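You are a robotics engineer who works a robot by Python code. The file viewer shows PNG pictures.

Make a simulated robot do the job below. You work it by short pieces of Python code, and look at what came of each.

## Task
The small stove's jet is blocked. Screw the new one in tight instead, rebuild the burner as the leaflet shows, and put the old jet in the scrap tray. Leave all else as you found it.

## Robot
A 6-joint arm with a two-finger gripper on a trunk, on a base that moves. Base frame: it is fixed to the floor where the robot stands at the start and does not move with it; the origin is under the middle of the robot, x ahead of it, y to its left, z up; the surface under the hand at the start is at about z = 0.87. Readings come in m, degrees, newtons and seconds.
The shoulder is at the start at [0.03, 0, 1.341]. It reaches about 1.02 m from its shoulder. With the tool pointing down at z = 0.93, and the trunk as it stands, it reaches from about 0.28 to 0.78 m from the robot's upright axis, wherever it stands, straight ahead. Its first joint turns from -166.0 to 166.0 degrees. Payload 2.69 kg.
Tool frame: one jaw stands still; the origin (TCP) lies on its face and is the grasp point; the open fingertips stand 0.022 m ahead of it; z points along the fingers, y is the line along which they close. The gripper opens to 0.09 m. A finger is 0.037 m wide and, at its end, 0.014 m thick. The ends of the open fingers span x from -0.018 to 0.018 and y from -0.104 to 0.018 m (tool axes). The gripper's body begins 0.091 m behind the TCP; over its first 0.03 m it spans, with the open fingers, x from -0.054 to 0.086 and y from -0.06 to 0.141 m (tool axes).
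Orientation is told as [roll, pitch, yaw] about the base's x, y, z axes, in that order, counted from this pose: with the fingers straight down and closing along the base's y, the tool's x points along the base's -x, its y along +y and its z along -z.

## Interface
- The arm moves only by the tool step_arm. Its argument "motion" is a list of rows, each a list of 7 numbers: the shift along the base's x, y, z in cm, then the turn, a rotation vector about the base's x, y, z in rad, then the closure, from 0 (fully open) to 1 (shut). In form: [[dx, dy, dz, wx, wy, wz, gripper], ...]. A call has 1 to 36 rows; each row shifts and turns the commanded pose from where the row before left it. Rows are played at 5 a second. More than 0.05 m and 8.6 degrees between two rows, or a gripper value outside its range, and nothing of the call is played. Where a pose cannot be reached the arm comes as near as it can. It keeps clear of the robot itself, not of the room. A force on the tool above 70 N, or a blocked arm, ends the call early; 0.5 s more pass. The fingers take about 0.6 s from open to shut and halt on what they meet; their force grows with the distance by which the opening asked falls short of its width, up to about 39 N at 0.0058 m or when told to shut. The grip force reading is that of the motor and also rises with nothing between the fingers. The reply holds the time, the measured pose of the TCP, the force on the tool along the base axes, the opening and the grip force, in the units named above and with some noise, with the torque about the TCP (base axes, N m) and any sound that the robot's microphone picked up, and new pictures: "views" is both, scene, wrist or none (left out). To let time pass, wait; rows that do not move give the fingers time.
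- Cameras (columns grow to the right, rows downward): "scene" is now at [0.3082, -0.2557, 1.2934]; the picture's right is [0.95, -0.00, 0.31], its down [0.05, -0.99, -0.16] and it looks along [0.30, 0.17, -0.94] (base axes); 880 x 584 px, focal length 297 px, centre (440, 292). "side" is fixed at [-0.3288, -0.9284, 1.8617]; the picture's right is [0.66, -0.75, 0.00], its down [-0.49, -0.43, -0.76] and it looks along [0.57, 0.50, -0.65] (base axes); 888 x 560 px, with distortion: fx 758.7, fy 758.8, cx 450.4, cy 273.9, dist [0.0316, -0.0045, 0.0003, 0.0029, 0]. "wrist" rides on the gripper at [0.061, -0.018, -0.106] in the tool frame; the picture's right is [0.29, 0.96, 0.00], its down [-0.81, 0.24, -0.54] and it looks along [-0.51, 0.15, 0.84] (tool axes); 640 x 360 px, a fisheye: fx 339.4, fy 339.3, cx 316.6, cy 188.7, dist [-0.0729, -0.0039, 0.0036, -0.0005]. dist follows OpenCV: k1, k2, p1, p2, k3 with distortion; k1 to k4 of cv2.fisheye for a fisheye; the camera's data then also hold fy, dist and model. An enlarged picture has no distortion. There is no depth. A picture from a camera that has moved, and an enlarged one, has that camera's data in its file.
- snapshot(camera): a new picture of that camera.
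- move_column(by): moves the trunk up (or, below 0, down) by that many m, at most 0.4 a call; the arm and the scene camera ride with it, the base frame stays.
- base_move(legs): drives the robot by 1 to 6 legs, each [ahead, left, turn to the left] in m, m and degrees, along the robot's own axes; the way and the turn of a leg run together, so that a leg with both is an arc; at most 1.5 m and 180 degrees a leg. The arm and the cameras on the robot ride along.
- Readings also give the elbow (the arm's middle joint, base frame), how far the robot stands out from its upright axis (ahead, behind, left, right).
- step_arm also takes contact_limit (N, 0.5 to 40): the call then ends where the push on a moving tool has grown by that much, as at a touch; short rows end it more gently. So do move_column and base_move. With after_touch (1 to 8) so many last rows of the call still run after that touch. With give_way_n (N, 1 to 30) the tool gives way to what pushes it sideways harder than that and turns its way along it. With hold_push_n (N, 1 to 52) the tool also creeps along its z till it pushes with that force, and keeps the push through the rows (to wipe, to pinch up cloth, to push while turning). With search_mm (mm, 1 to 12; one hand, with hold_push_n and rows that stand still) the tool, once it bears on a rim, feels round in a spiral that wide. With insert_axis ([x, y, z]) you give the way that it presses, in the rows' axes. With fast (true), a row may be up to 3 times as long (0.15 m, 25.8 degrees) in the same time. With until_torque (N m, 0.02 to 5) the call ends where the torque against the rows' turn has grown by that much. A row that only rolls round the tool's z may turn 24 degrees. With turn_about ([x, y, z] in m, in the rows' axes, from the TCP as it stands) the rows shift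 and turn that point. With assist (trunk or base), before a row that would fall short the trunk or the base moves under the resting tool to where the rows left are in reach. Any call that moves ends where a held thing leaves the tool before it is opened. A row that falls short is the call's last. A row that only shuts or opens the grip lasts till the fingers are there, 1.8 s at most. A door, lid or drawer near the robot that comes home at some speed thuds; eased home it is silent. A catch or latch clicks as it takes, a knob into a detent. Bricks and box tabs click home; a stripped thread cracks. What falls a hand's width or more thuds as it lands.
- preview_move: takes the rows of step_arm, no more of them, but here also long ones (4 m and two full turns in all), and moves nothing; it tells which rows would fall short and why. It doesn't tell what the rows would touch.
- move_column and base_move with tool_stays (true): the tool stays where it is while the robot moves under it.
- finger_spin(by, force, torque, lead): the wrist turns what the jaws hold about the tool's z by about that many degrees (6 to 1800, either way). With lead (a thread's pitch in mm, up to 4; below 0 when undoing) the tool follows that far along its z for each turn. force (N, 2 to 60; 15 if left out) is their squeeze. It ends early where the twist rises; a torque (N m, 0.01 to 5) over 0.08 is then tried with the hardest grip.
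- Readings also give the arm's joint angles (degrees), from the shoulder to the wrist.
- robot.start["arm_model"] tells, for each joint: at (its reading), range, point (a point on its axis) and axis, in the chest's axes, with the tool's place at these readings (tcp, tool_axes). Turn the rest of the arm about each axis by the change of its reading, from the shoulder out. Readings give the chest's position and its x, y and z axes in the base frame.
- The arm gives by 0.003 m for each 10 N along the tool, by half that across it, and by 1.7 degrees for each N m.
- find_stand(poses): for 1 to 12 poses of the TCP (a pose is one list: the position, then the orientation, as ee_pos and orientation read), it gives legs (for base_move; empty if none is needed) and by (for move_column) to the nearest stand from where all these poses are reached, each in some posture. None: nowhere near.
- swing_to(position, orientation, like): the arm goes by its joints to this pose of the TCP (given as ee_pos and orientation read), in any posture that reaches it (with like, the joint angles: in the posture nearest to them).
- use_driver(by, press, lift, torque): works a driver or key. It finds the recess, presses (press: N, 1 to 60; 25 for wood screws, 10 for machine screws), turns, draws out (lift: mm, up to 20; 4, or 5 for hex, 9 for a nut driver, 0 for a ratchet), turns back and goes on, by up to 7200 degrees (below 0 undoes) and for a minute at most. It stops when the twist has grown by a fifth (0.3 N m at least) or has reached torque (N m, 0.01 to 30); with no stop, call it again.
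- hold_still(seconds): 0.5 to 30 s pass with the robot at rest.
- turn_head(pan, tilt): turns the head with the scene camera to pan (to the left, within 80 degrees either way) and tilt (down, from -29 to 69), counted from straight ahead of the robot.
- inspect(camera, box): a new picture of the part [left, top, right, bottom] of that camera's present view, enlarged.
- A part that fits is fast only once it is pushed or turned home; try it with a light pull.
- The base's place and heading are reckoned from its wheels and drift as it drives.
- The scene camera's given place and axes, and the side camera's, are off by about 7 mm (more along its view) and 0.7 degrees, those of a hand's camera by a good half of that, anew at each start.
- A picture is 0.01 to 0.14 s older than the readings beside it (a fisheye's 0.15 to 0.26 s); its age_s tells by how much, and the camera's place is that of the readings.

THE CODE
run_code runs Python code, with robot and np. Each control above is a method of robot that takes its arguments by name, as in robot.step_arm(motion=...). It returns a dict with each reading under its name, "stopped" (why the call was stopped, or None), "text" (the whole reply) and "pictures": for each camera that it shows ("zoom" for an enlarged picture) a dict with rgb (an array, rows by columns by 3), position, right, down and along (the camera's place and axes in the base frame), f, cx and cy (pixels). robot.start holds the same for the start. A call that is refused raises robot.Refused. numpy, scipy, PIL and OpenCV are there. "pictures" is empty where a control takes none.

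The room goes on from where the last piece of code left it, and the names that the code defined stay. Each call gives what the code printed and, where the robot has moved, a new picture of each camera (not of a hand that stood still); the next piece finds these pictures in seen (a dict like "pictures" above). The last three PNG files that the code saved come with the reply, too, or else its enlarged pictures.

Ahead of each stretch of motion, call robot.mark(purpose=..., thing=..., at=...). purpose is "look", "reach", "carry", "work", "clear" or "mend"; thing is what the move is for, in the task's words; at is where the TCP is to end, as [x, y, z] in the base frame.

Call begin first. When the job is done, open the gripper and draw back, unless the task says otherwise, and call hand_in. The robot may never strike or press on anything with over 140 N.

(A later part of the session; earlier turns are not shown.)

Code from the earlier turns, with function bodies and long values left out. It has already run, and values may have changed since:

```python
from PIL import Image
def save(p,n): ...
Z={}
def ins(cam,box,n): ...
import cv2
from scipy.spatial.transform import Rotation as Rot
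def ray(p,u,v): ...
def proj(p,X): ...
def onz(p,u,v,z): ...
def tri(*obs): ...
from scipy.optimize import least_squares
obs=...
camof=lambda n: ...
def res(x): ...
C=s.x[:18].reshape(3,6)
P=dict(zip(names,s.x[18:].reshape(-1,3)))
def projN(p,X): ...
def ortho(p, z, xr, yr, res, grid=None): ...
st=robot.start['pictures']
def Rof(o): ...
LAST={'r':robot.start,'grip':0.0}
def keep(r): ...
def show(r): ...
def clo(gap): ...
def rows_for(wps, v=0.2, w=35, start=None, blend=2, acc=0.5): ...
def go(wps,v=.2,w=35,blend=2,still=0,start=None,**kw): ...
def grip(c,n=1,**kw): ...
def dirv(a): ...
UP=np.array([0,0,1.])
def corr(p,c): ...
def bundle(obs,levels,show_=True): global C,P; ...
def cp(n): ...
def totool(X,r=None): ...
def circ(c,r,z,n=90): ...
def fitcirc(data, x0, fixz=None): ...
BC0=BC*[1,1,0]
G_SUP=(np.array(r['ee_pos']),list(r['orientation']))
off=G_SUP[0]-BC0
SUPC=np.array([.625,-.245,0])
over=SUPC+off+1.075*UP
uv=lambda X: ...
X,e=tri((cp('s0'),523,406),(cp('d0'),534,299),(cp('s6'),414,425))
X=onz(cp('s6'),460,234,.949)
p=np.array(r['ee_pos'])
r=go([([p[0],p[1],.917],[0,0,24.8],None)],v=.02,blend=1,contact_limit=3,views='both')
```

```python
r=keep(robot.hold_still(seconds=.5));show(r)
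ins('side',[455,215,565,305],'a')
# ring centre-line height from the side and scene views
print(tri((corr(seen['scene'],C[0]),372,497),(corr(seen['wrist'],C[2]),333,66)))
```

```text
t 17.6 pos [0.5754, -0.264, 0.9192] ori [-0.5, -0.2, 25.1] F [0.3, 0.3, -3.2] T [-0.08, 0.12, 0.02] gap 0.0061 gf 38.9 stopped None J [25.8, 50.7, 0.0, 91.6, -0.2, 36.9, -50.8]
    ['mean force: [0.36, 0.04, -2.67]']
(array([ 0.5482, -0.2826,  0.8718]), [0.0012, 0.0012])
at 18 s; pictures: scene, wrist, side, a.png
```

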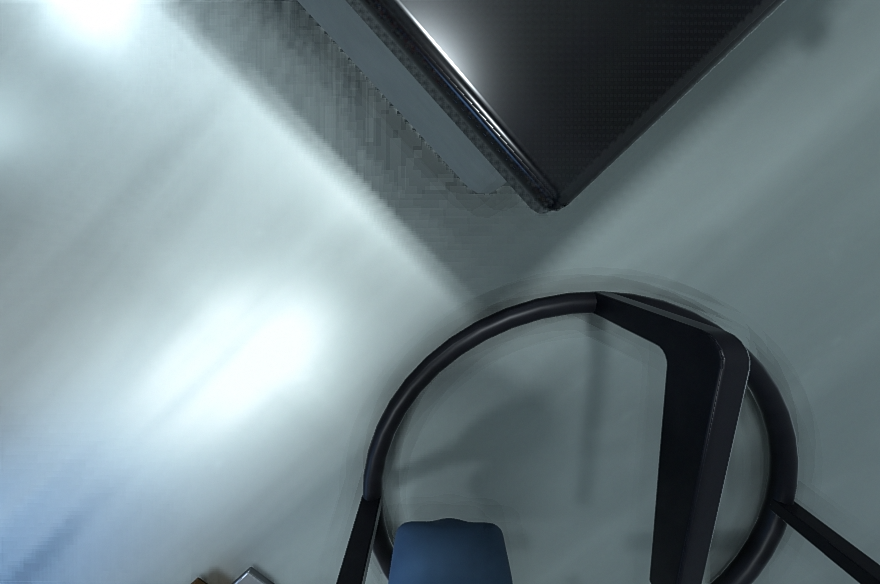

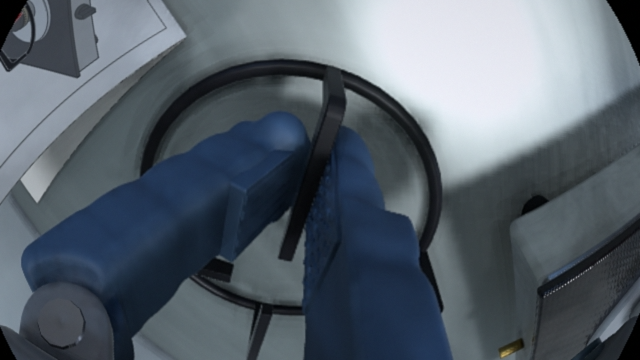

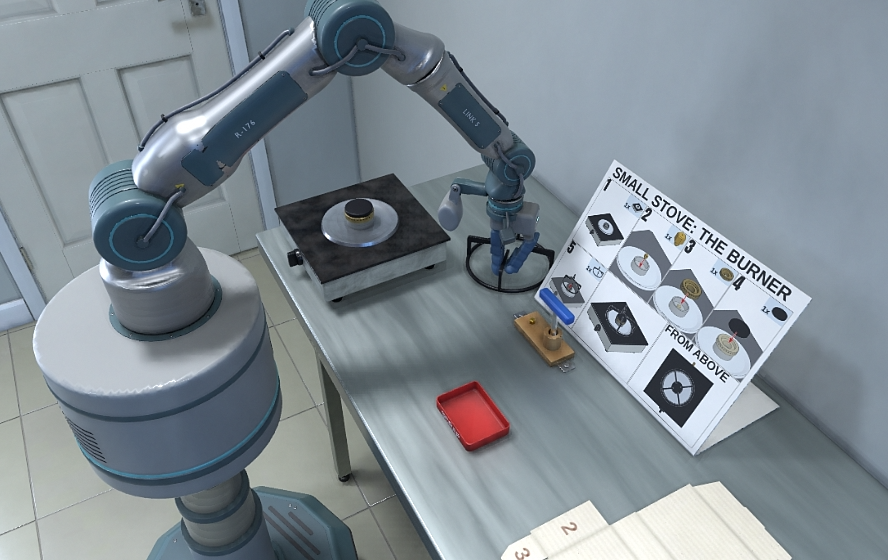

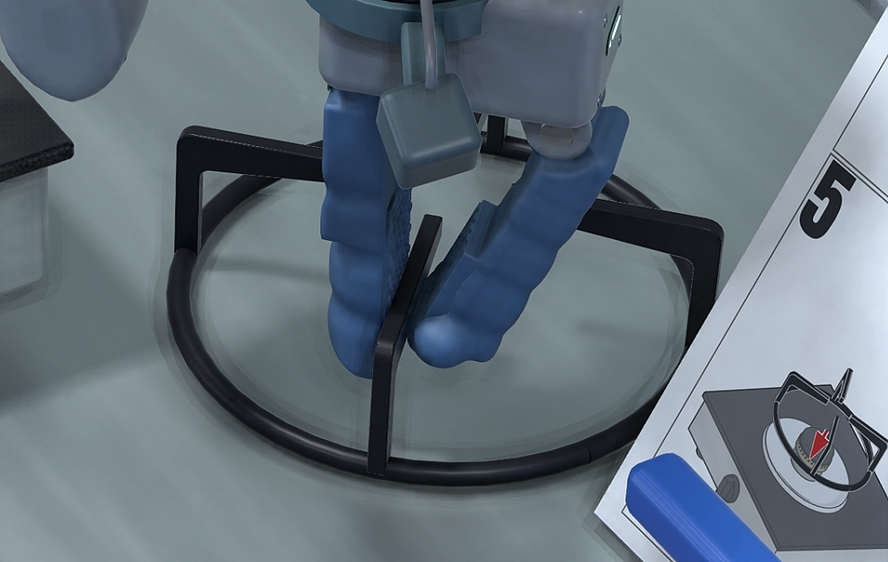

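```python
p=np.array(r['ee_pos']);P_SUP=(p.copy(),list(r['orientation']))
robot.mark(purpose='clear',thing='pan support',at=(p+.08*UP).tolist())
r=robot.step_arm(motion=[[0,0,-.07,0,0,0,1],[0,0,0,0,0,0,clo(.024)],[0,0,0,0,0,0,clo(.024)]]);LAST['grip']=clo(.024);keep(r);show(r)
Z['s7']=robot.snapshot(camera='scene')['pictures']['scene']
CC=np.array([.456,.0026,0])
pre=CC+[0,.0285+.006,1.045]
robot.mark(purpose='reach',thing='burner crown with its cap',at=pre.tolist())
r=go([(p+.003*dirv(115)+.012*UP,None,None,.06),(p+.003*dirv(115)+.06*UP,None,None,.15),(p+[-.02,.05,.135],[1,0,20],clo(.04)),(pre+[.01,-.02,.01],[5,0,0],clo(.078)),(pre,None,None,.12)],v=.22,blend=3,views='both')
```

```text
t 18.5 pos [0.5758, -0.2629, 0.9174] ori [-0.3, -0.3, 25.0] F [0.6, -1.2, 0.3] T [-0.03, -0.01, 0.02] gap 0.0241 gf 0.0 stopped None J [25.8, 51.0, 0.0, 91.3, 0.1, 37.2, -50.9]
    ['mean force: [-0.28, 0.22, 0.13]', "joints allow a turn about the tool's z of: [220.0, -120.0]"]
t 22.3 pos [0.4556, 0.0356, 1.0467] ori [4.9, 0.2, 0.0] F [-0.6, -0.6, -0.6] T [0.02, 0.03, -0.02] gap 0.0778 gf 0.0 stopped None J [-2.0, 20.5, 0.0, 125.2, 8.7, 34.5, -5.1]
    ["joints allow a turn about the tool's z of: [170.0, -160.0]"]
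at 22 s; pictures: scene, wrist, side
```

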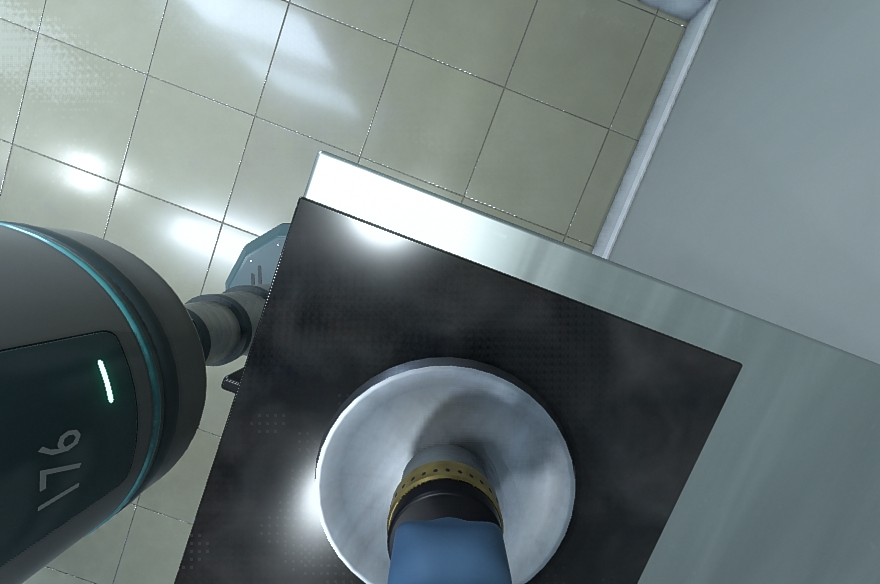

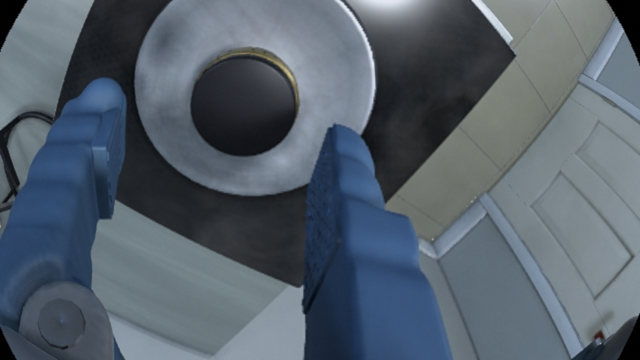

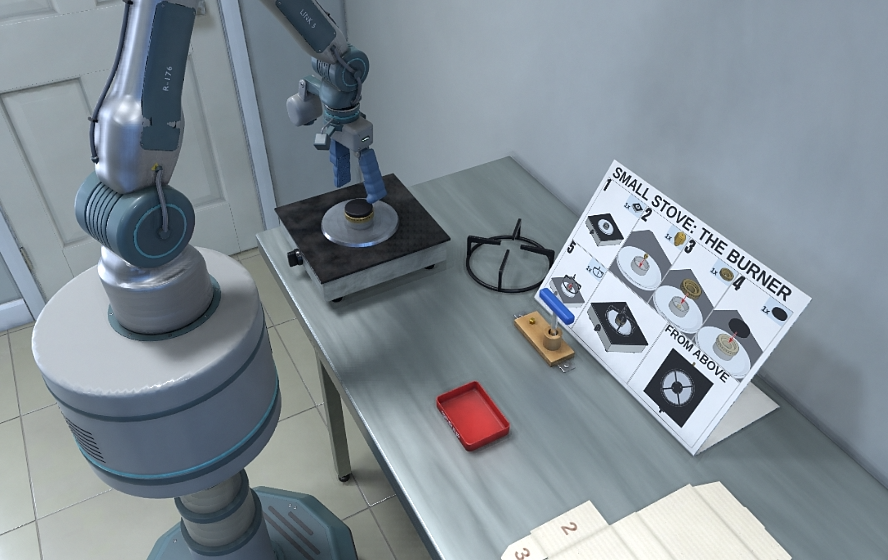

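```python
def around(cam,X,h,n,hv=None):
    p=robot.snapshot(camera=cam)['pictures'][cam];u,v=proj(corr(p,C[camof({'scene':'s','side':'d','wrist':'w'}[cam])]),X)
    H,W=p['rgb'].shape[:2];hv=hv or h
    return ins(cam,[int(max(0,u-h)),int(max(0,v-hv)),int(min(W,u+h)),int(min(H,v+hv))],n)
def overlay(n,curves,pts=(),out=None):
    q=cp(n);im=q['rgb'].copy()
    for c in curves:
        for u,v in projN(q,c):
            if abs(u)<5000 and abs(v)<5000: cv2.circle(im,(int(round(u)),int(round(v))),1,(0,255,0),-1)
    for X in pts:
        u,v=proj(q,X);cv2.drawMarker(im,(int(round(u)),int(round(v))),(255,0,0),cv2.MARKER_CROSS,14,1)
    Image.fromarray(im).save((out or n)+'.png')
cur=[circ(CC,.0293,.9703),circ(CC,.0283,.9819),circ(CC,.0271,.9894)]
around('wrist',CC+.98*UP,75,'w8');overlay('w8',cur)
around('scene',CC+.975*UP,75,'s8');overlay('s8',cur)
ins('side',[668,265,768,365],'a')
```

```text
at 22 s; pictures: w8.png, s8.png, a.png
```

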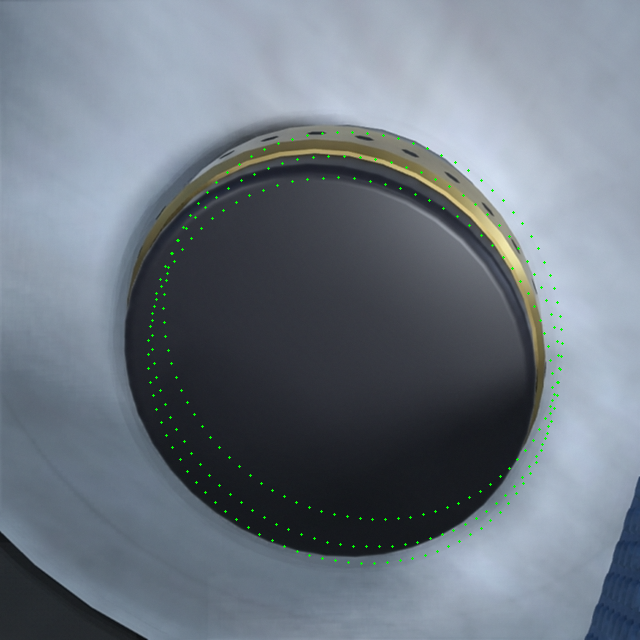

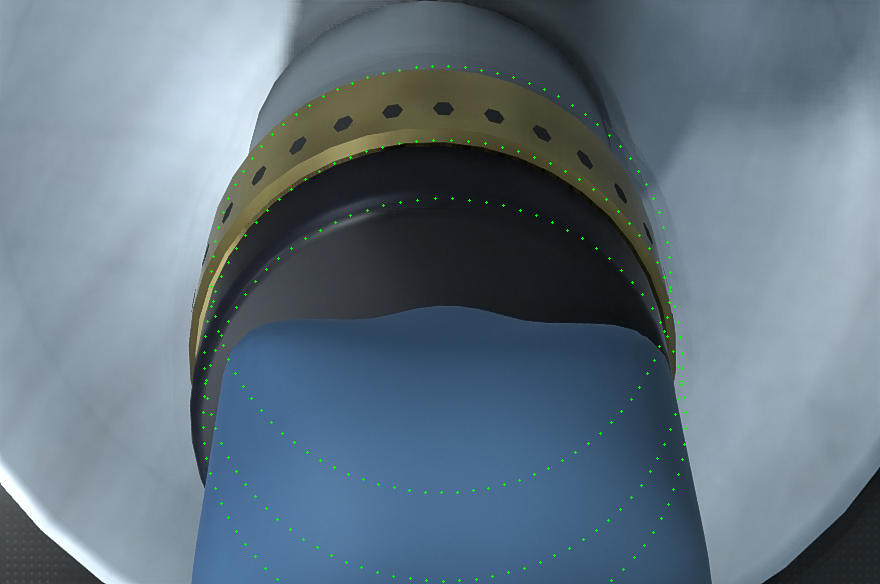

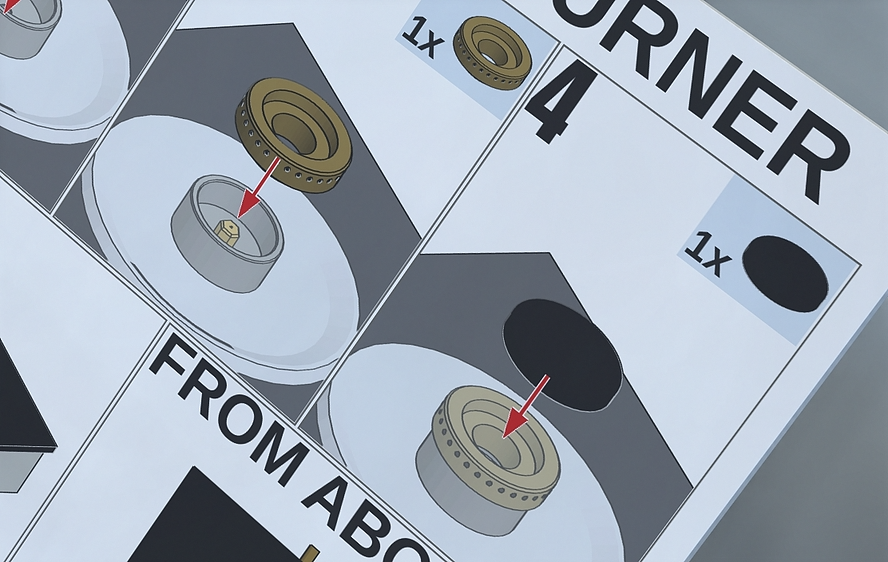

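```python
print('crownbot',fitcirc([('s8',[(440,68),(350,88),(270,145),(540,95),(610,152)]),('w8',[(335,124),(260,134),(410,136),(470,175)])],[.456,.002,.028,.975]))
print('capbot',fitcirc([('s8',[(440,142),(340,165),(260,232),(540,168),(620,235)]),('w8',[(320,156),(240,172),(400,167),(470,212),(518,280),(170,229)])],[.456,.002,.028,.985]))
for n in['w4','w8','s4','s8']:print(n,Z[n]['position'],Z[n]['age_s'])
print(r['robot x, y, heading'],r['chest position'],r['chest axes'])
r2=robot.snapshot(camera='wrist');print(r2['text'])
```

```text
crownbot (array([ 0.4555, -0.0001,  0.0287,  0.9664]), array([ 0.35, -0.17, -0.36,  0.01, -0.12, -0.29,  0.12,  0.29,  0.16]))
capbot (array([0.4558, 0.    , 0.0271, 0.9778]), array([ 0.36,  0.14, -0.26, -0.09, -0.33, -0.51, -0.11,  0.02,  0.08,  0.19,  0.51]))
w4 [ 0.3536 -0.0589  1.1681] 0.24
w8 [0.3936 0.0077 1.1489] 0.243
s4 [0.3593 0.0718 1.1256] 0.025
s8 [0.455  0.1273 1.1163] 0.028
[-0.0046, 0.0014, 0.0] [0.0032, 0.0003, 1.2052] [[1.0, 0.0, -0.0025], [0.0, 1.0, -0.0001], [0.0025, 0.0001, 1.0]]
taken
at 22 s; pictures: none, as the robot has not moved
```

```python
ins('scene',[260,130,380,230],'s8a');ins('scene',[690,320,790,400],'s8b');ins('wrist',[470,15,550,95],'w8a')
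print(proj(corr(seen['wrist'],C[2]),P['cFL']),proj(corr(seen['wrist'],C[2]),P['cBL']))
```

```text
[518.1263  56.117 ] [302.1931 288.4658]
at 22 s; pictures: s8a.png, s8b.png, w8a.png
```

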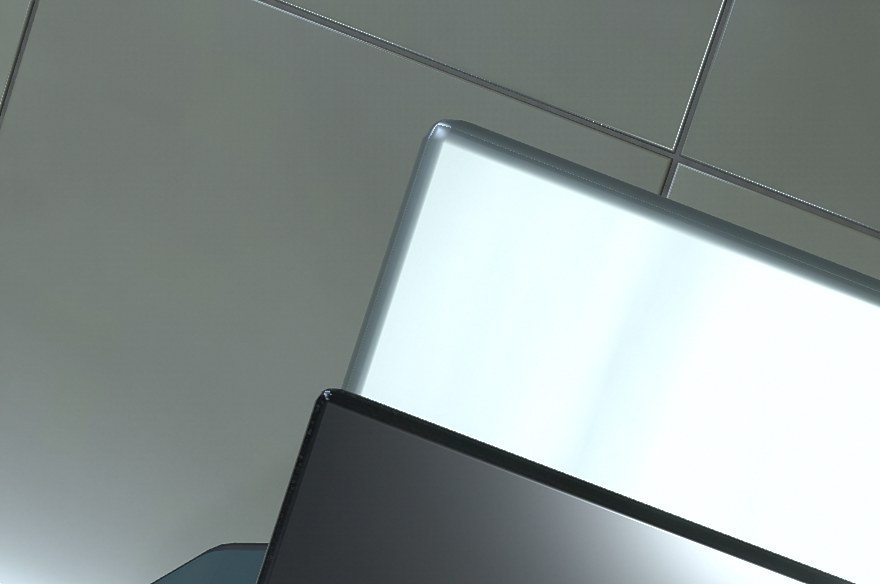

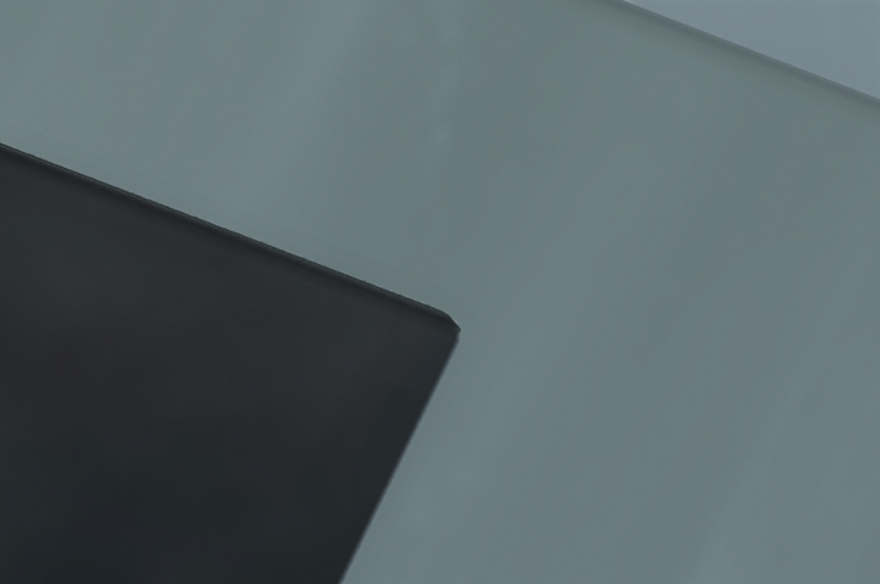

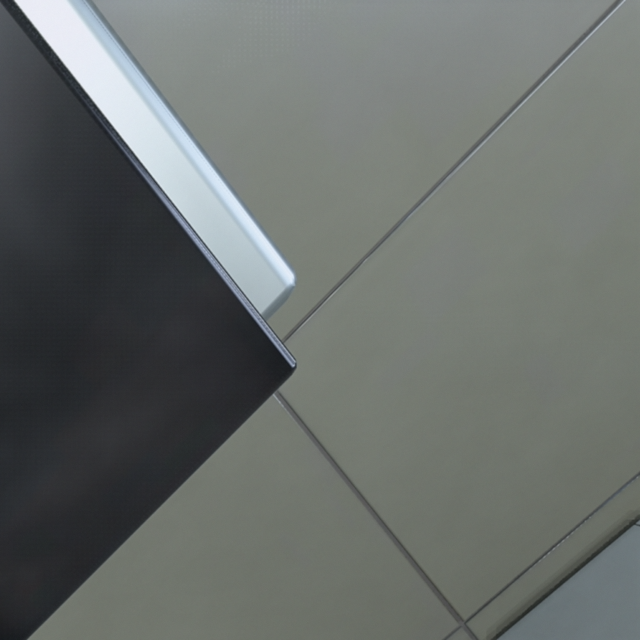

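```python
import re
obs['cFL']+=[('s8a',327,397),('w8a',293,365)];obs['cBL']+=[('s8b',456,328)]
obs['tab']=[('s8a',440,128),('w8a',292,280),('s4',524,61),('w_stove',493,237),('d_stove',41,268)]
obs['cBR']=[('s6',460,233),('w4',82,117),('w6',444,140),('s0',524,279),('s5',0,0)][:4]
obs['cFR']+=[('s5',139,484)];obs['cBL']+=[('w6',491,306)]
obs['jet']+=[('s6_hold',515.5,222.5)];obs['c1']+=[('s6_hold',514,84)];obs['c2']+=[('s6_hold',654,208)];obs['c3']+=[('s6_hold',222,370)];obs['tube']+=[('s6_hold',304,450)];obs['scr1']+=[('s6_hold',625,98)]
circles={
'crownbot':([.456,.002,.0293,.970],[('s4_cap',[(400,58),(320,76),(250,125),(205,195)]),('w4_cap',[(390,68),(300,77),(220,107)]),('d4_cap',[(420,415),(500,405),(570,377),(330,400),(610,338)]),('s8',[(440,68),(350,88),(270,145),(540,95),(610,152)]),('w8',[(335,124),(260,134),(410,136),(470,175)])]),
'capbot':([.456,.002,.0283,.982],[('s4_cap',[(440,111),(360,128),(290,168),(240,228)]),('w4_cap',[(370,127),(290,132),(210,162),(510,178)]),('d4_cap',[(420,351),(500,340),(570,308),(345,341)]),('s8',[(440,142),(340,165),(260,232),(540,168),(620,235)]),('w8',[(320,156),(240,172),(400,167),(470,212),(518,280),(170,229)])]),
'captop':([.456,.002,.028,.989],[('s4_cap',[(300,489),(360,523),(440,534),(520,520),(600,476),(668,330),(655,262)]),('w4_cap',[(150,490),(230,557),(380,589),(460,578)]),('d4_cap',[(290,150),(340,124),(254,208)]),('w8',[(125,345),(150,437),(230,520),(345,555),(440,535),(505,478)]),('s8',[(191,410),(200,470)])]),
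}
levels=[['cFR','cBL','cFL','cBR'],['tFL','tBL','tFR','tBR'],['c1','c2','c3','c4'],['scr1','scr2']]
def stn(n):
    m=re.match(r'[sw](\d+)',n);k=int(m.group(1)) if m else 0
    return 0 if k<4 else k
def camof(n):
    if n[0]=='d':return 1
    if n[0]=='w':return 2
    if n.startswith('s2_'):return 4
    if n.startswith('s_') or n=='s0':return 3
    return 0
STN={}
def corr2(p,c,e):
    q=corr(p,c)
    if e is not None:
        R=Rot.from_rotvec(e[3:]).as_matrix();q['position']=q['position']+e[:3]
        for k in('right','down','along'):q[k]=R@q[k]
    return q
def rays(p,pts):
    return np.array([(lambda d:[d@p['right'],d@p['down'],d@p['along']])(ray(p,u,v)[1]) for u,v in pts])
def bundle2(obs,circles,levels,extra=None,sp=.001):
    global C,P,STN,CIR
    names=list(obs);cn=list(circles)
    pics=sorted({n for k in names for n,u,v in obs[k]}|{n for k in cn for n,_ in circles[k][1]})
    sts=sorted({stn(n) for n in pics if n[0]!='d'})
    X0=np.array([tri(*[(Z[n],u,v) for n,u,v in obs[k]])[0] for k in names])
    RY={(k,i):rays(Z[n],[(u,v)])[0] for k in names for i,(n,u,v) in enumerate(obs[k])}
    RC={(k,i):rays(Z[n],pts) for k in cn for i,(n,pts) in enumerate(circles[k][1])}
    a=30;b=a+6*len(sts);c=b+3*len(names)
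    def un(x):return x[:a].reshape(5,6),dict(zip(sts,x[a:b].reshape(-1,6))),dict(zip(names,x[b:c].reshape(-1,3))),dict(zip(cn,x[c:].reshape(-1,4)))
    def res(x,lab=None):
        Cc,E,X,K=un(x);r=[]
        Q={}
        for n in pics:
            q=corr2(Z[n],Cc[camof(n)],None if n[0]=='d' else E[stn(n)]);Q[n]=(q['position'],np.stack([q['right'],q['down'],q['along']],1))
        for k in names:
            for i,(n,u,v) in enumerate(obs[k]):
                o,M=Q[n];w=M.T@(X[k]-o);d=np.linalg.norm(w);e=w/d-RY[k,i]/np.linalg.norm(RY[k,i])
                e=e/np.hypot(1.0/Z[n]['f'],(.0006 if k[0]=='c' or k=='tab' else .0002)/d);r+=list(e)
                if lab is not None and np.linalg.norm(e)>2:lab.append((k,n,round(np.linalg.norm(e),1)))
        for k in cn:
            for i,(n,pts) in enumerate(circles[k][1]):
                o,M=Q[n];D=RC[k,i]@M.T;Y=o+D*((K[k][3]-o[2])/D[:,2])[:,None]
                e=(np.linalg.norm(Y[:,:2]-K[k][:2],axis=1)-K[k][2])/(.0004 if n[0]=='d' else .00025);r+=list(e)
                if lab is not None and abs(e).max()>2:lab.append((k,n,np.round(e,1)))
        for i,s in enumerate([1,1,.55,1,1]):
            r+=list(Cc[i,:3]/(np.array([.004,.004,.007])*s))+list(Cc[i,3:]/(.008*s))
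        for e in E.values():r+=list(e[:3]/sp)+list(e[3:]/.002)
        for g in levels:
            z=np.array([X[k][2] for k in g]);r+=list((z-z.mean())/.0004)
        if extra:r+=extra(X,K)
        return np.array(r)
    s=least_squares(res,np.r_[np.zeros(b),X0.ravel(),np.ravel([circles[k][0] for k in cn])],loss='soft_l1',x_scale=.001)
    C,STN,P,CIR=un(s.x);lab=[];res(s.x,lab)
    print('cost',s.cost,len(s.fun),lab);print(C)
    for k,v in STN.items():print('stn',k,v)
    for k,v in {**P,**CIR}.items():print(k,v)
def cp(n): return corr2(Z[n],C[camof(n)],None if n[0]=='d' else STN.get(stn(n)))
bundle2(obs,circles,levels)
```

```text
cost 51.172694493753454 395 [('tBR', 'd4', np.float64(2.0)), ('crownbot', 's8', array([ 2.3,  0. , -1.7,  0.6, -0.8])), ('capbot', 's8', array([ 2.4,  1.3, -1.3,  0.2, -2. ]))]
[[-0.004  -0.0046 -0.0016 -0.001   0.0009 -0.0155]
 [-0.0004 -0.0013 -0.001  -0.0038  0.0001 -0.0009]
 [-0.0014  0.0003  0.0018 -0.0005 -0.0032  0.0033]
 [-0.0017 -0.0018 -0.0021  0.0049 -0.0028 -0.0115]
 [-0.0022 -0.0035  0.0002  0.0024 -0.0002 -0.0165]]
stn 0 [-0.0001 -0.0001 -0.0007 -0.0009  0.0002  0.0018]
stn 4 [-0.     -0.0008 -0.0002  0.001  -0.0009 -0.0019]
stn 5 [ 0.0002 -0.     -0.0001  0.0001 -0.0001  0.0001]
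stn 6 [-0.0007  0.      0.0005  0.0002  0.0009 -0.001 ]
stn 8 [ 0.0006  0.0008  0.0004 -0.0001  0.0005  0.002 ]
cFR [ 0.2858 -0.0761  0.9488]
cBL [0.6264 0.0777 0.9489]
cFL [0.3738 0.1682 0.9491]
jet [ 0.5109 -0.3876  0.894 ]
c1 [ 0.495  -0.359   0.8851]
c2 [ 0.5415 -0.3753  0.8852]
c3 [ 0.455  -0.4707  0.8853]
c4 [ 0.5014 -0.4874  0.8853]
tube [ 0.4894 -0.4465  0.9166]
scr1 [ 0.5224 -0.3556  0.8772]
scr2 [ 0.4738 -0.4905  0.8773]
tFR [ 0.4374 -0.0075  1.0051]
tBL [0.4741 0.0096 1.0055]
tFL [0.4476 0.0192 1.0054]
tBR [ 0.4643 -0.0176  1.005 ]
tab [0.352  0.2217 0.8684]
cBR [ 0.5373 -0.1651  0.9489]
crownbot [0.4563 0.0012 0.0287 0.9704]
capbot [0.4566 0.0011 0.0272 0.9814]
captop [0.4559 0.0009 0.0272 0.9898]
at 22 s; pictures: none, as the robot has not moved
```

```python
gp=np.array([.4557,.0289,.9895])
robot.mark(purpose='reach',thing='burner crown with its cap',at=gp.tolist())
r=go([(gp+[0,.004,.018],[5,0,0],None,.1),(gp+[0,.003,.002],None,clo(.072),.06),(gp,None,clo(.068),.02)],blend=2)
r=grip(clo(.05),n=1,views='both')
around('side',[.456,0,.98],35,'a');around('wrist',[.456,0,.98],120,'b')
```

```text
t 23.9 pos [0.4556, 0.0293, 0.9879] ori [4.9, -0.2, 0.0] F [-0.4, 0.2, 0.9] T [0.0, -0.04, 0.03] gap 0.0681 gf 0.1 stopped None J [-1.2, 27.6, 0.0, 126.7, 11.5, 25.7, -9.2]
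    ["joints allow a turn about the tool's z of: [180.0, -160.0]"]
t 25.0 pos [0.4564, 0.0292, 0.9883] ori [4.9, -0.1, -0.1] F [-1.3, -0.4, 0.4] T [-0.01, 0.05, 0.04] gap 0.0564 gf 38.7 stopped None J [-1.2, 27.7, 0.0, 126.4, 11.2, 26.0, -8.9]
    ['mean force: [-0.34, 0.92, 0.76]', "joints allow a turn about the tool's z of: [180.0, -160.0]"]
at 25 s; pictures: scene, wrist, side, a.png, b.png
```

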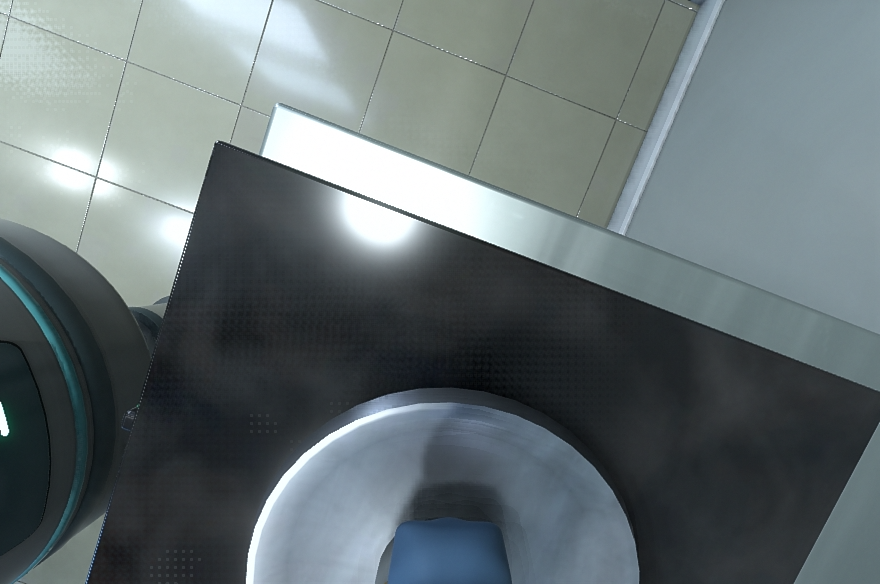

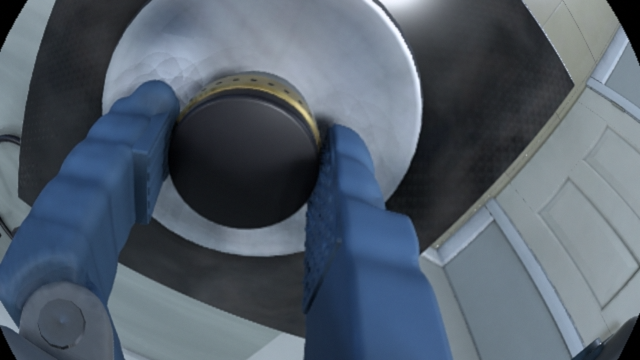

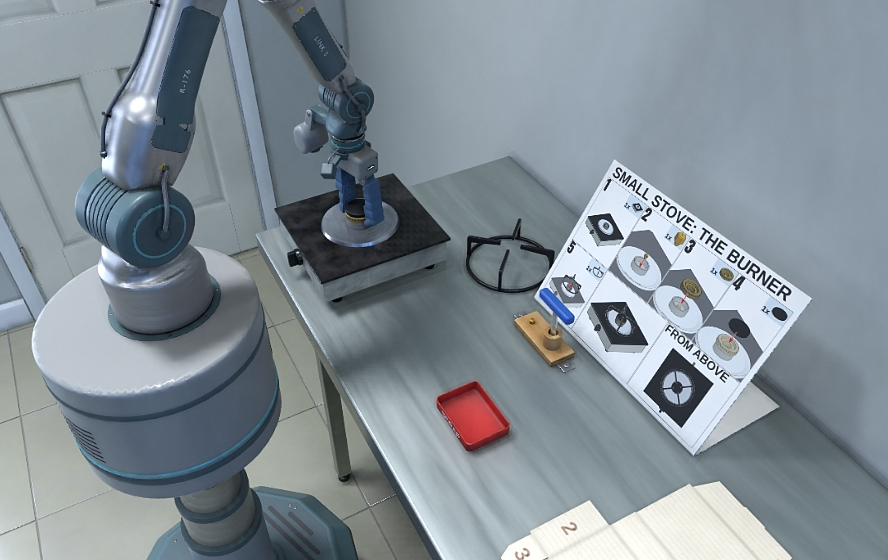

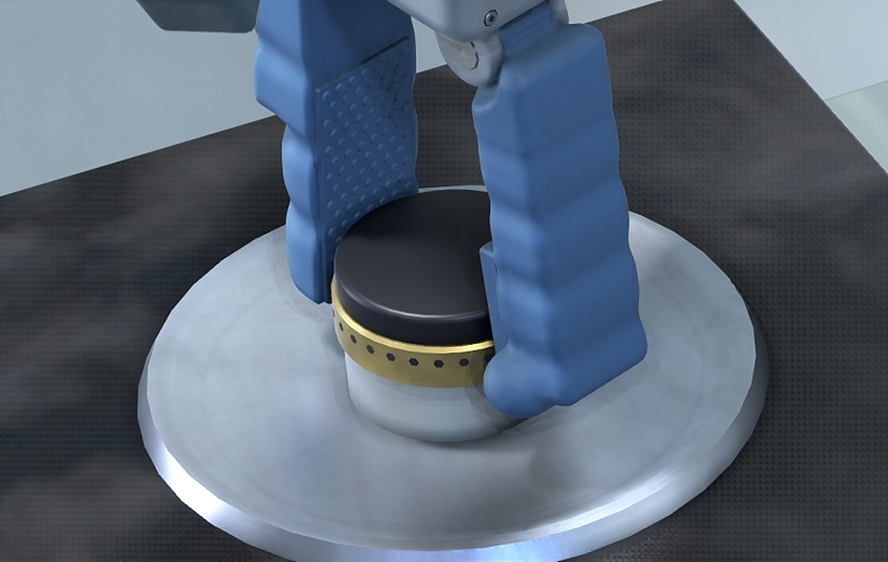

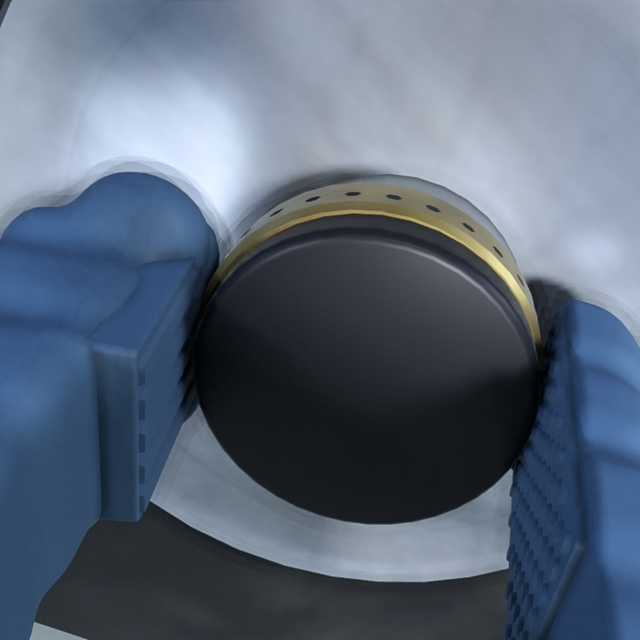

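```python
G_CR=(np.array(r['ee_pos']),list(r['orientation']));Z['w9']=Z['b'];Z['d9']=Z['a'];Z['s9']=seen['scene']
p=G_CR[0]
CRS=np.array([.36,-.25,0])
robot.mark(purpose='carry',thing='burner crown with its cap',at=[.36,-.25,.895])
r=go([(p+.012*UP,[5,0,0],None,.04),(p+.036*UP,None,None,.08),([.44,-.055,1.026],None,None,.14)],blend=3,still=2,views='both')
around('scene',[.456,0,.96],85,'s10');around('side',[.456,-.02,.985],42,'d10');around('wrist',[.456,0,.96],60,'w10')
```

```text
t 27.4 pos [0.4396, -0.0567, 1.0276] ori [5.2, 0.0, 0.0] F [0.9, 0.1, -3.9] T [0.05, 0.02, 0.0] gap 0.0564 gf 38.6 stopped None J [10.8, 21.9, 0.0, 127.2, 9.7, 32.0, -19.1]
    ['mean force: [-0.13, -0.47, -2.9]', "joints allow a turn about the tool's z of: [190.0, -150.0]"]
at 27 s; pictures: scene, wrist, side, s10.png, d10.png, w10.png
```

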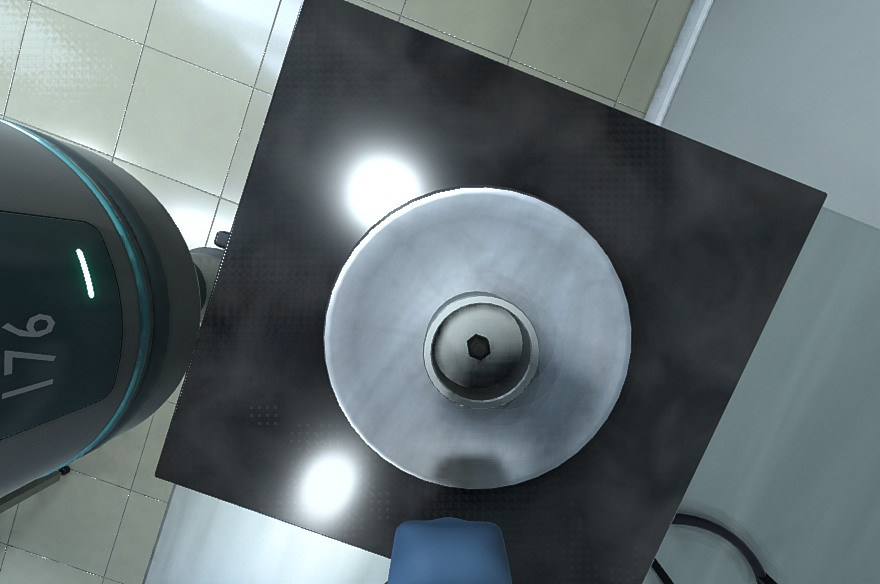

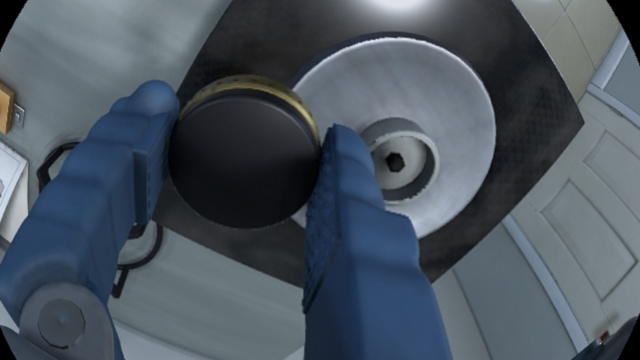

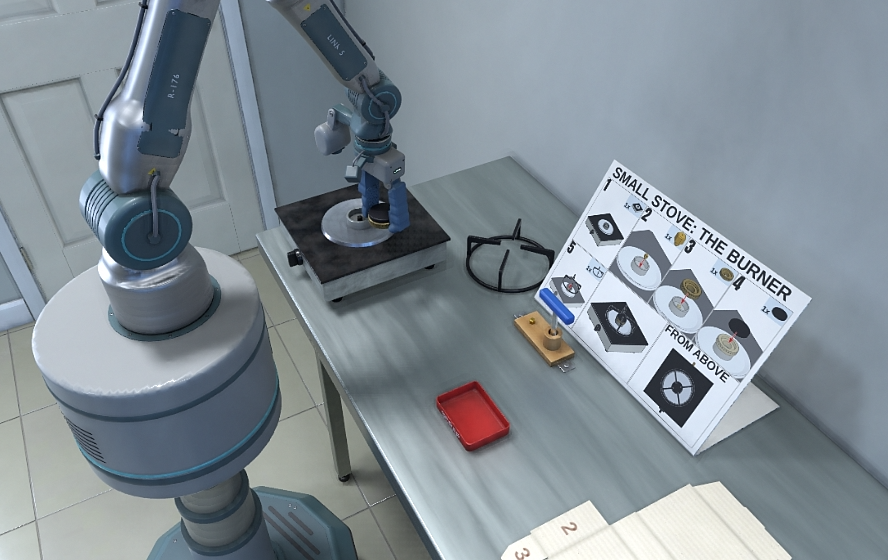

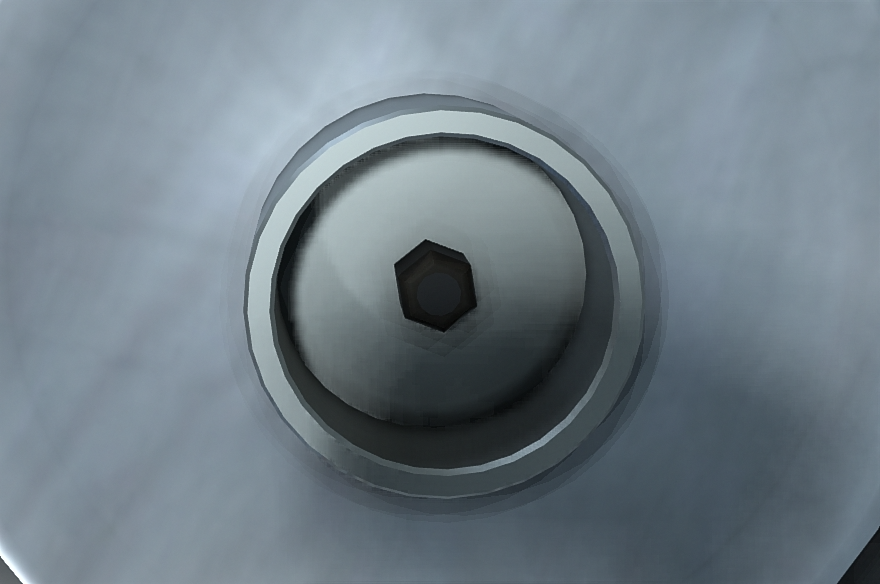

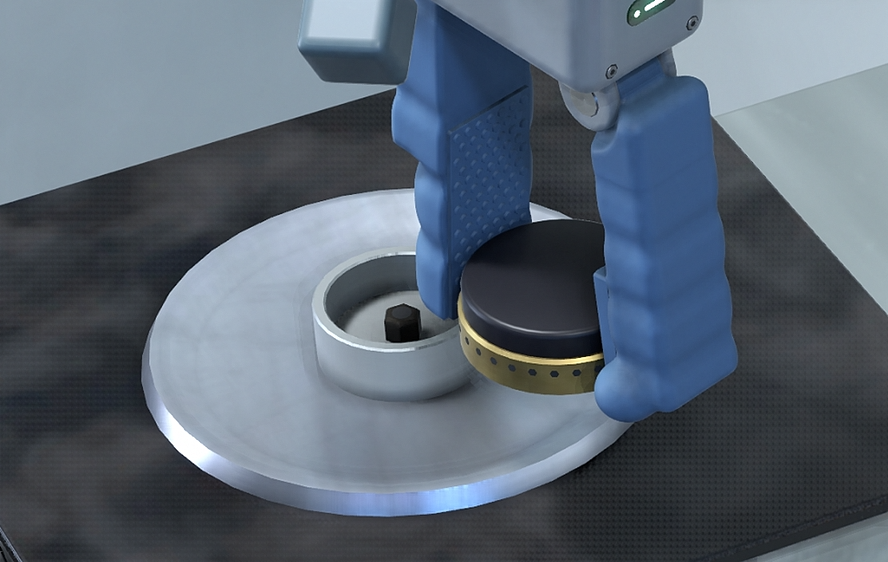

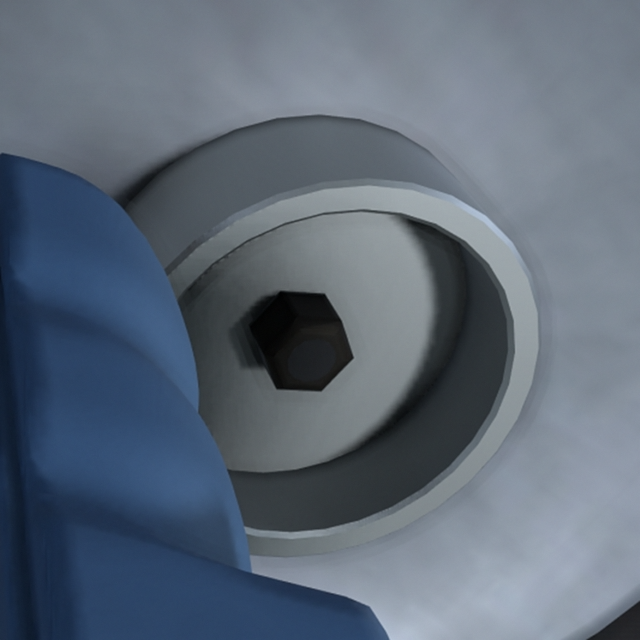

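```python
def bright(n,g=.5):
    im=(255*(Z[n]['rgb']/255.)**g).astype(np.uint8);Image.fromarray(im).save(n+'.png')
Z['s10f']=seen['scene'];Z['w10f']=seen['wrist']
ins('scene',[448,317,508,377],'s10j');bright('s10j');ins('wrist',[372,140,417,185],'w10j');bright('w10j');ins('side',[343,203,373,233],'d10j');bright('d10j')
for n in['s10j','w10j','d10j']:print(Z[n]['f'])
```

```text
2890.3
2387.5
11881.5
at 27 s; pictures: s10j.png, w10j.png, d10j.png
```

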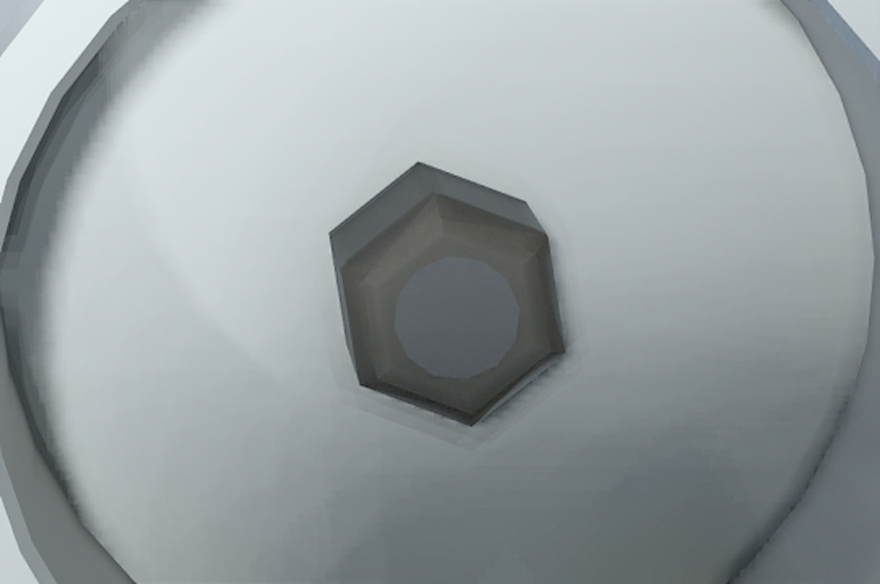

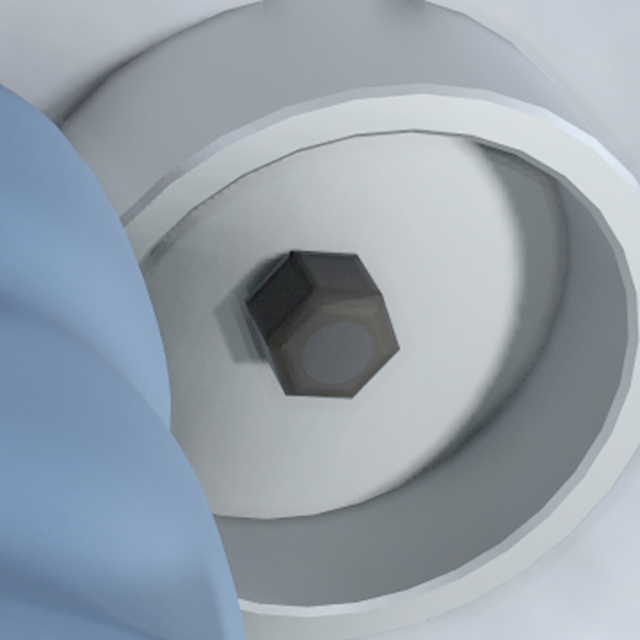

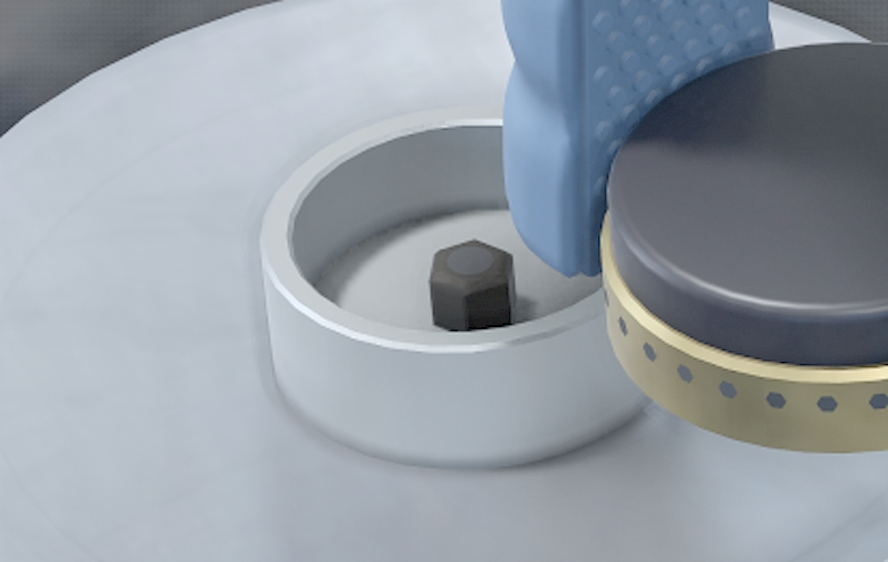

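```python
obs['oj']=[('s10j',457,317),('w10j',337,353),('d10j',470,260)]
obs['ojA']=[('s10j',472,426),('w10j',287,395),('d10j',514,263)]
obs['ojB']=[('s10j',565,351),('w10j',353,398),('d10j',475,241)]
obs['ojC']=[('s10j',548,237),('w10j',399,348),('d10j',434,254)]
obs['ojD']=[('s10j',436,194),('w10j',383,296)]
obs['ojbD']=[('s10j',419,162),('w10j',357,255)]
obs['ojbE']=[('s10j',329,233),('w10j',292,251)]
obs['cFR']+=[('s10f',155,476)];obs['cBL']+=[('s10f',826,194)];obs['cFL']+=[('w10f',584,122)]
obs.pop('ojA');obs.pop('ojB');obs.pop('ojC')
obs['ojA']=[('s10j',472,426),('w10j',287,395)];obs['ojB']=[('s10j',565,351),('w10j',353,398)];obs['ojC']=[('s10j',548,237),('w10j',399,348)]
for k in['ojA','ojB','ojC','ojD','ojbD','ojbE','oj']:print(k,tri(*[(cp(n),u,v) for n,u,v in obs[k]]))
```

```text
ojA (array([ 0.4569, -0.0033,  0.9695]), [0.0021, 0.0021])
ojB (array([0.4586, 0.0015, 0.9696]), [0.0006, 0.0006])
ojC (array([0.4572, 0.0059, 0.9642]), [0.002, 0.002])
ojD (array([0.4541, 0.0059, 0.9583]), [0.0005, 0.0005])
ojbD (array([0.4541, 0.0059, 0.951 ]), [0.0005, 0.0005])
ojbE (array([0.4521, 0.0009, 0.9513]), [0.0024, 0.0024])
oj (array([0.4556, 0.0011, 0.9652]), [0.0009, 0.0008, 0.0001])
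at 27 s; pictures: none, as the robot has not moved
```

```python
for k in['ojA','ojB','ojC','ojD','ojbD','ojbE']:obs.pop(k)
obs['ojB']=[('s10j',565,351),('w10j',287,395)];obs['ojC']=[('s10j',548,237),('w10j',353,398),('d10j',475,241)];obs['ojD']=[('s10j',436,194),('w10j',399,348)]
obs['ojE']=[('s10j',342,267),('w10j',383,296)];obs['ojbE']=[('s10j',329,233),('w10j',357,255)]
bundle2(obs,circles,levels+[['ojB','ojC','ojD','ojE']])
q=cp('s10j');zt=P['ojC'][2]
V=np.array([onz(q,u,v,zt) for u,v in[(472,426),(565,351),(548,237),(436,194),(342,267),(360,385)]]);c=V.mean(0);print(c,np.linalg.norm(V-c,axis=1),np.degrees(np.arctan2(*(V-c)[:,[1,0]].T)))
r=go([([.36,-.25,1.0],[5,0,0],None,.2),([.36,-.25,.912],None,None,.15)],blend=3)
r=go([([.36,-.25,.886],None,None)],v=.02,blend=1,contact_limit=3,views='both')
around('side',[.36,-.278,.89],35,'a')
```

```text
cost 58.60112589330353 456 [('crownbot', 's8', array([ 2.3, -0.2, -2.2,  0.8, -0.7])), ('crownbot', 'w8', array([0.1, 1.3, 2.1, 0.8])), ('capbot', 's8', array([ 2.4,  1. , -2.1,  0.4, -1.8]))]
[[-0.0032 -0.0046 -0.0016  0.0003 -0.0005 -0.0145]
 [-0.0006 -0.0018 -0.0006 -0.004  -0.     -0.0007]
 [-0.0009  0.0004  0.0018 -0.0004 -0.0032  0.0028]
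 [-0.0017 -0.0022 -0.002   0.005  -0.003  -0.0118]
 [-0.0022 -0.0038 -0.      0.0026 -0.0002 -0.0167]]
stn 0 [-0.     -0.     -0.0007 -0.0009  0.0002  0.0015]
stn 4 [-0.0002 -0.0006 -0.0002  0.0016 -0.0012 -0.004 ]
stn 5 [ 0.0001  0.     -0.0001  0.     -0.      0.    ]
stn 6 [-0.0008 -0.0001  0.0007  0.0001  0.0009 -0.0012]
stn 8 [ 0.0004  0.001   0.0004 -0.      0.0002  0.0003]
stn 10 [ 0.0003 -0.0001 -0.0003 -0.0002  0.0006  0.0068]
cFR [ 0.2858 -0.0756  0.9488]
cBL [0.6263 0.0779 0.949 ]
cFL [0.3738 0.1688 0.949 ]
jet [ 0.5108 -0.3871  0.894 ]
c1 [ 0.495  -0.3585  0.8852]
c2 [ 0.5414 -0.3748  0.8853]
c3 [ 0.4549 -0.4702  0.8853]
c4 [ 0.5013 -0.4869  0.8854]
tube [ 0.4893 -0.446   0.9167]
scr1 [ 0.5224 -0.3551  0.8773]
scr2 [ 0.4737 -0.49    0.8774]
tFR [ 0.4374 -0.007   1.0051]
tBL [0.474  0.01   1.0055]
tFL [0.4476 0.0196 1.0053]
tBR [ 0.4642 -0.0172  1.005 ]
tab [0.3522 0.2227 0.868 ]
cBR [ 0.5372 -0.1648  0.9489]
oj [0.4558 0.0017 0.965 ]
ojB [ 0.4612 -0.0001  0.9638]
ojC [0.4601 0.0055 0.9638]
ojD [0.4548 0.0073 0.9637]
ojE [0.4505 0.0037 0.9638]
ojbE [0.4504 0.0036 0.9569]
crownbot [0.4563 0.0016 0.0289 0.9706]
capbot [0.4566 0.0015 0.0274 0.9815]
captop [0.4558 0.0014 0.0272 0.9897]
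[0.4558 0.0018 0.9638] [0.0057 0.0057 0.0057 0.0057 0.0058 0.0058] [ -79.3957  -19.1805   39.9398  100.4081  159.8349 -139.3485]
t 30.5 pos [0.36, -0.2503, 0.9088] ori [5.2, 0.1, 0.0] F [-0.3, 0.5, -3.0] T [0.1, -0.01, 0.0] gap 0.0564 gf 37.9 stopped None J [39.4, 38.6, 0.0, 125.5, 11.7, 19.5, -50.6]
    ["joints allow a turn about the tool's z of: [220.0, -120.0]"]
t 32.3 pos [0.3582, -0.2483, 0.8947] ori [5.1, 0.1, 0.0] F [0.6, -0.8, -2.6] T [0.06, 0.0, -0.02] gap 0.0564 gf 38.1 stopped stopped in row 6: the force on the tool changed by as much as was asked; the commanded pose now lies on the row's line, as far along as the tool got J [39.3, 40.7, 0.0, 125.5, 13.0, 17.3, -51.8]
    ["joints allow a turn about the tool's z of: [220.0, -120.0]", "stopped in row 6: the force on the tool changed by as much as was asked; the commanded pose now lies on the row's line, as far along as the tool got"]
at 32 s; pictures: scene, wrist, side, a.png
```

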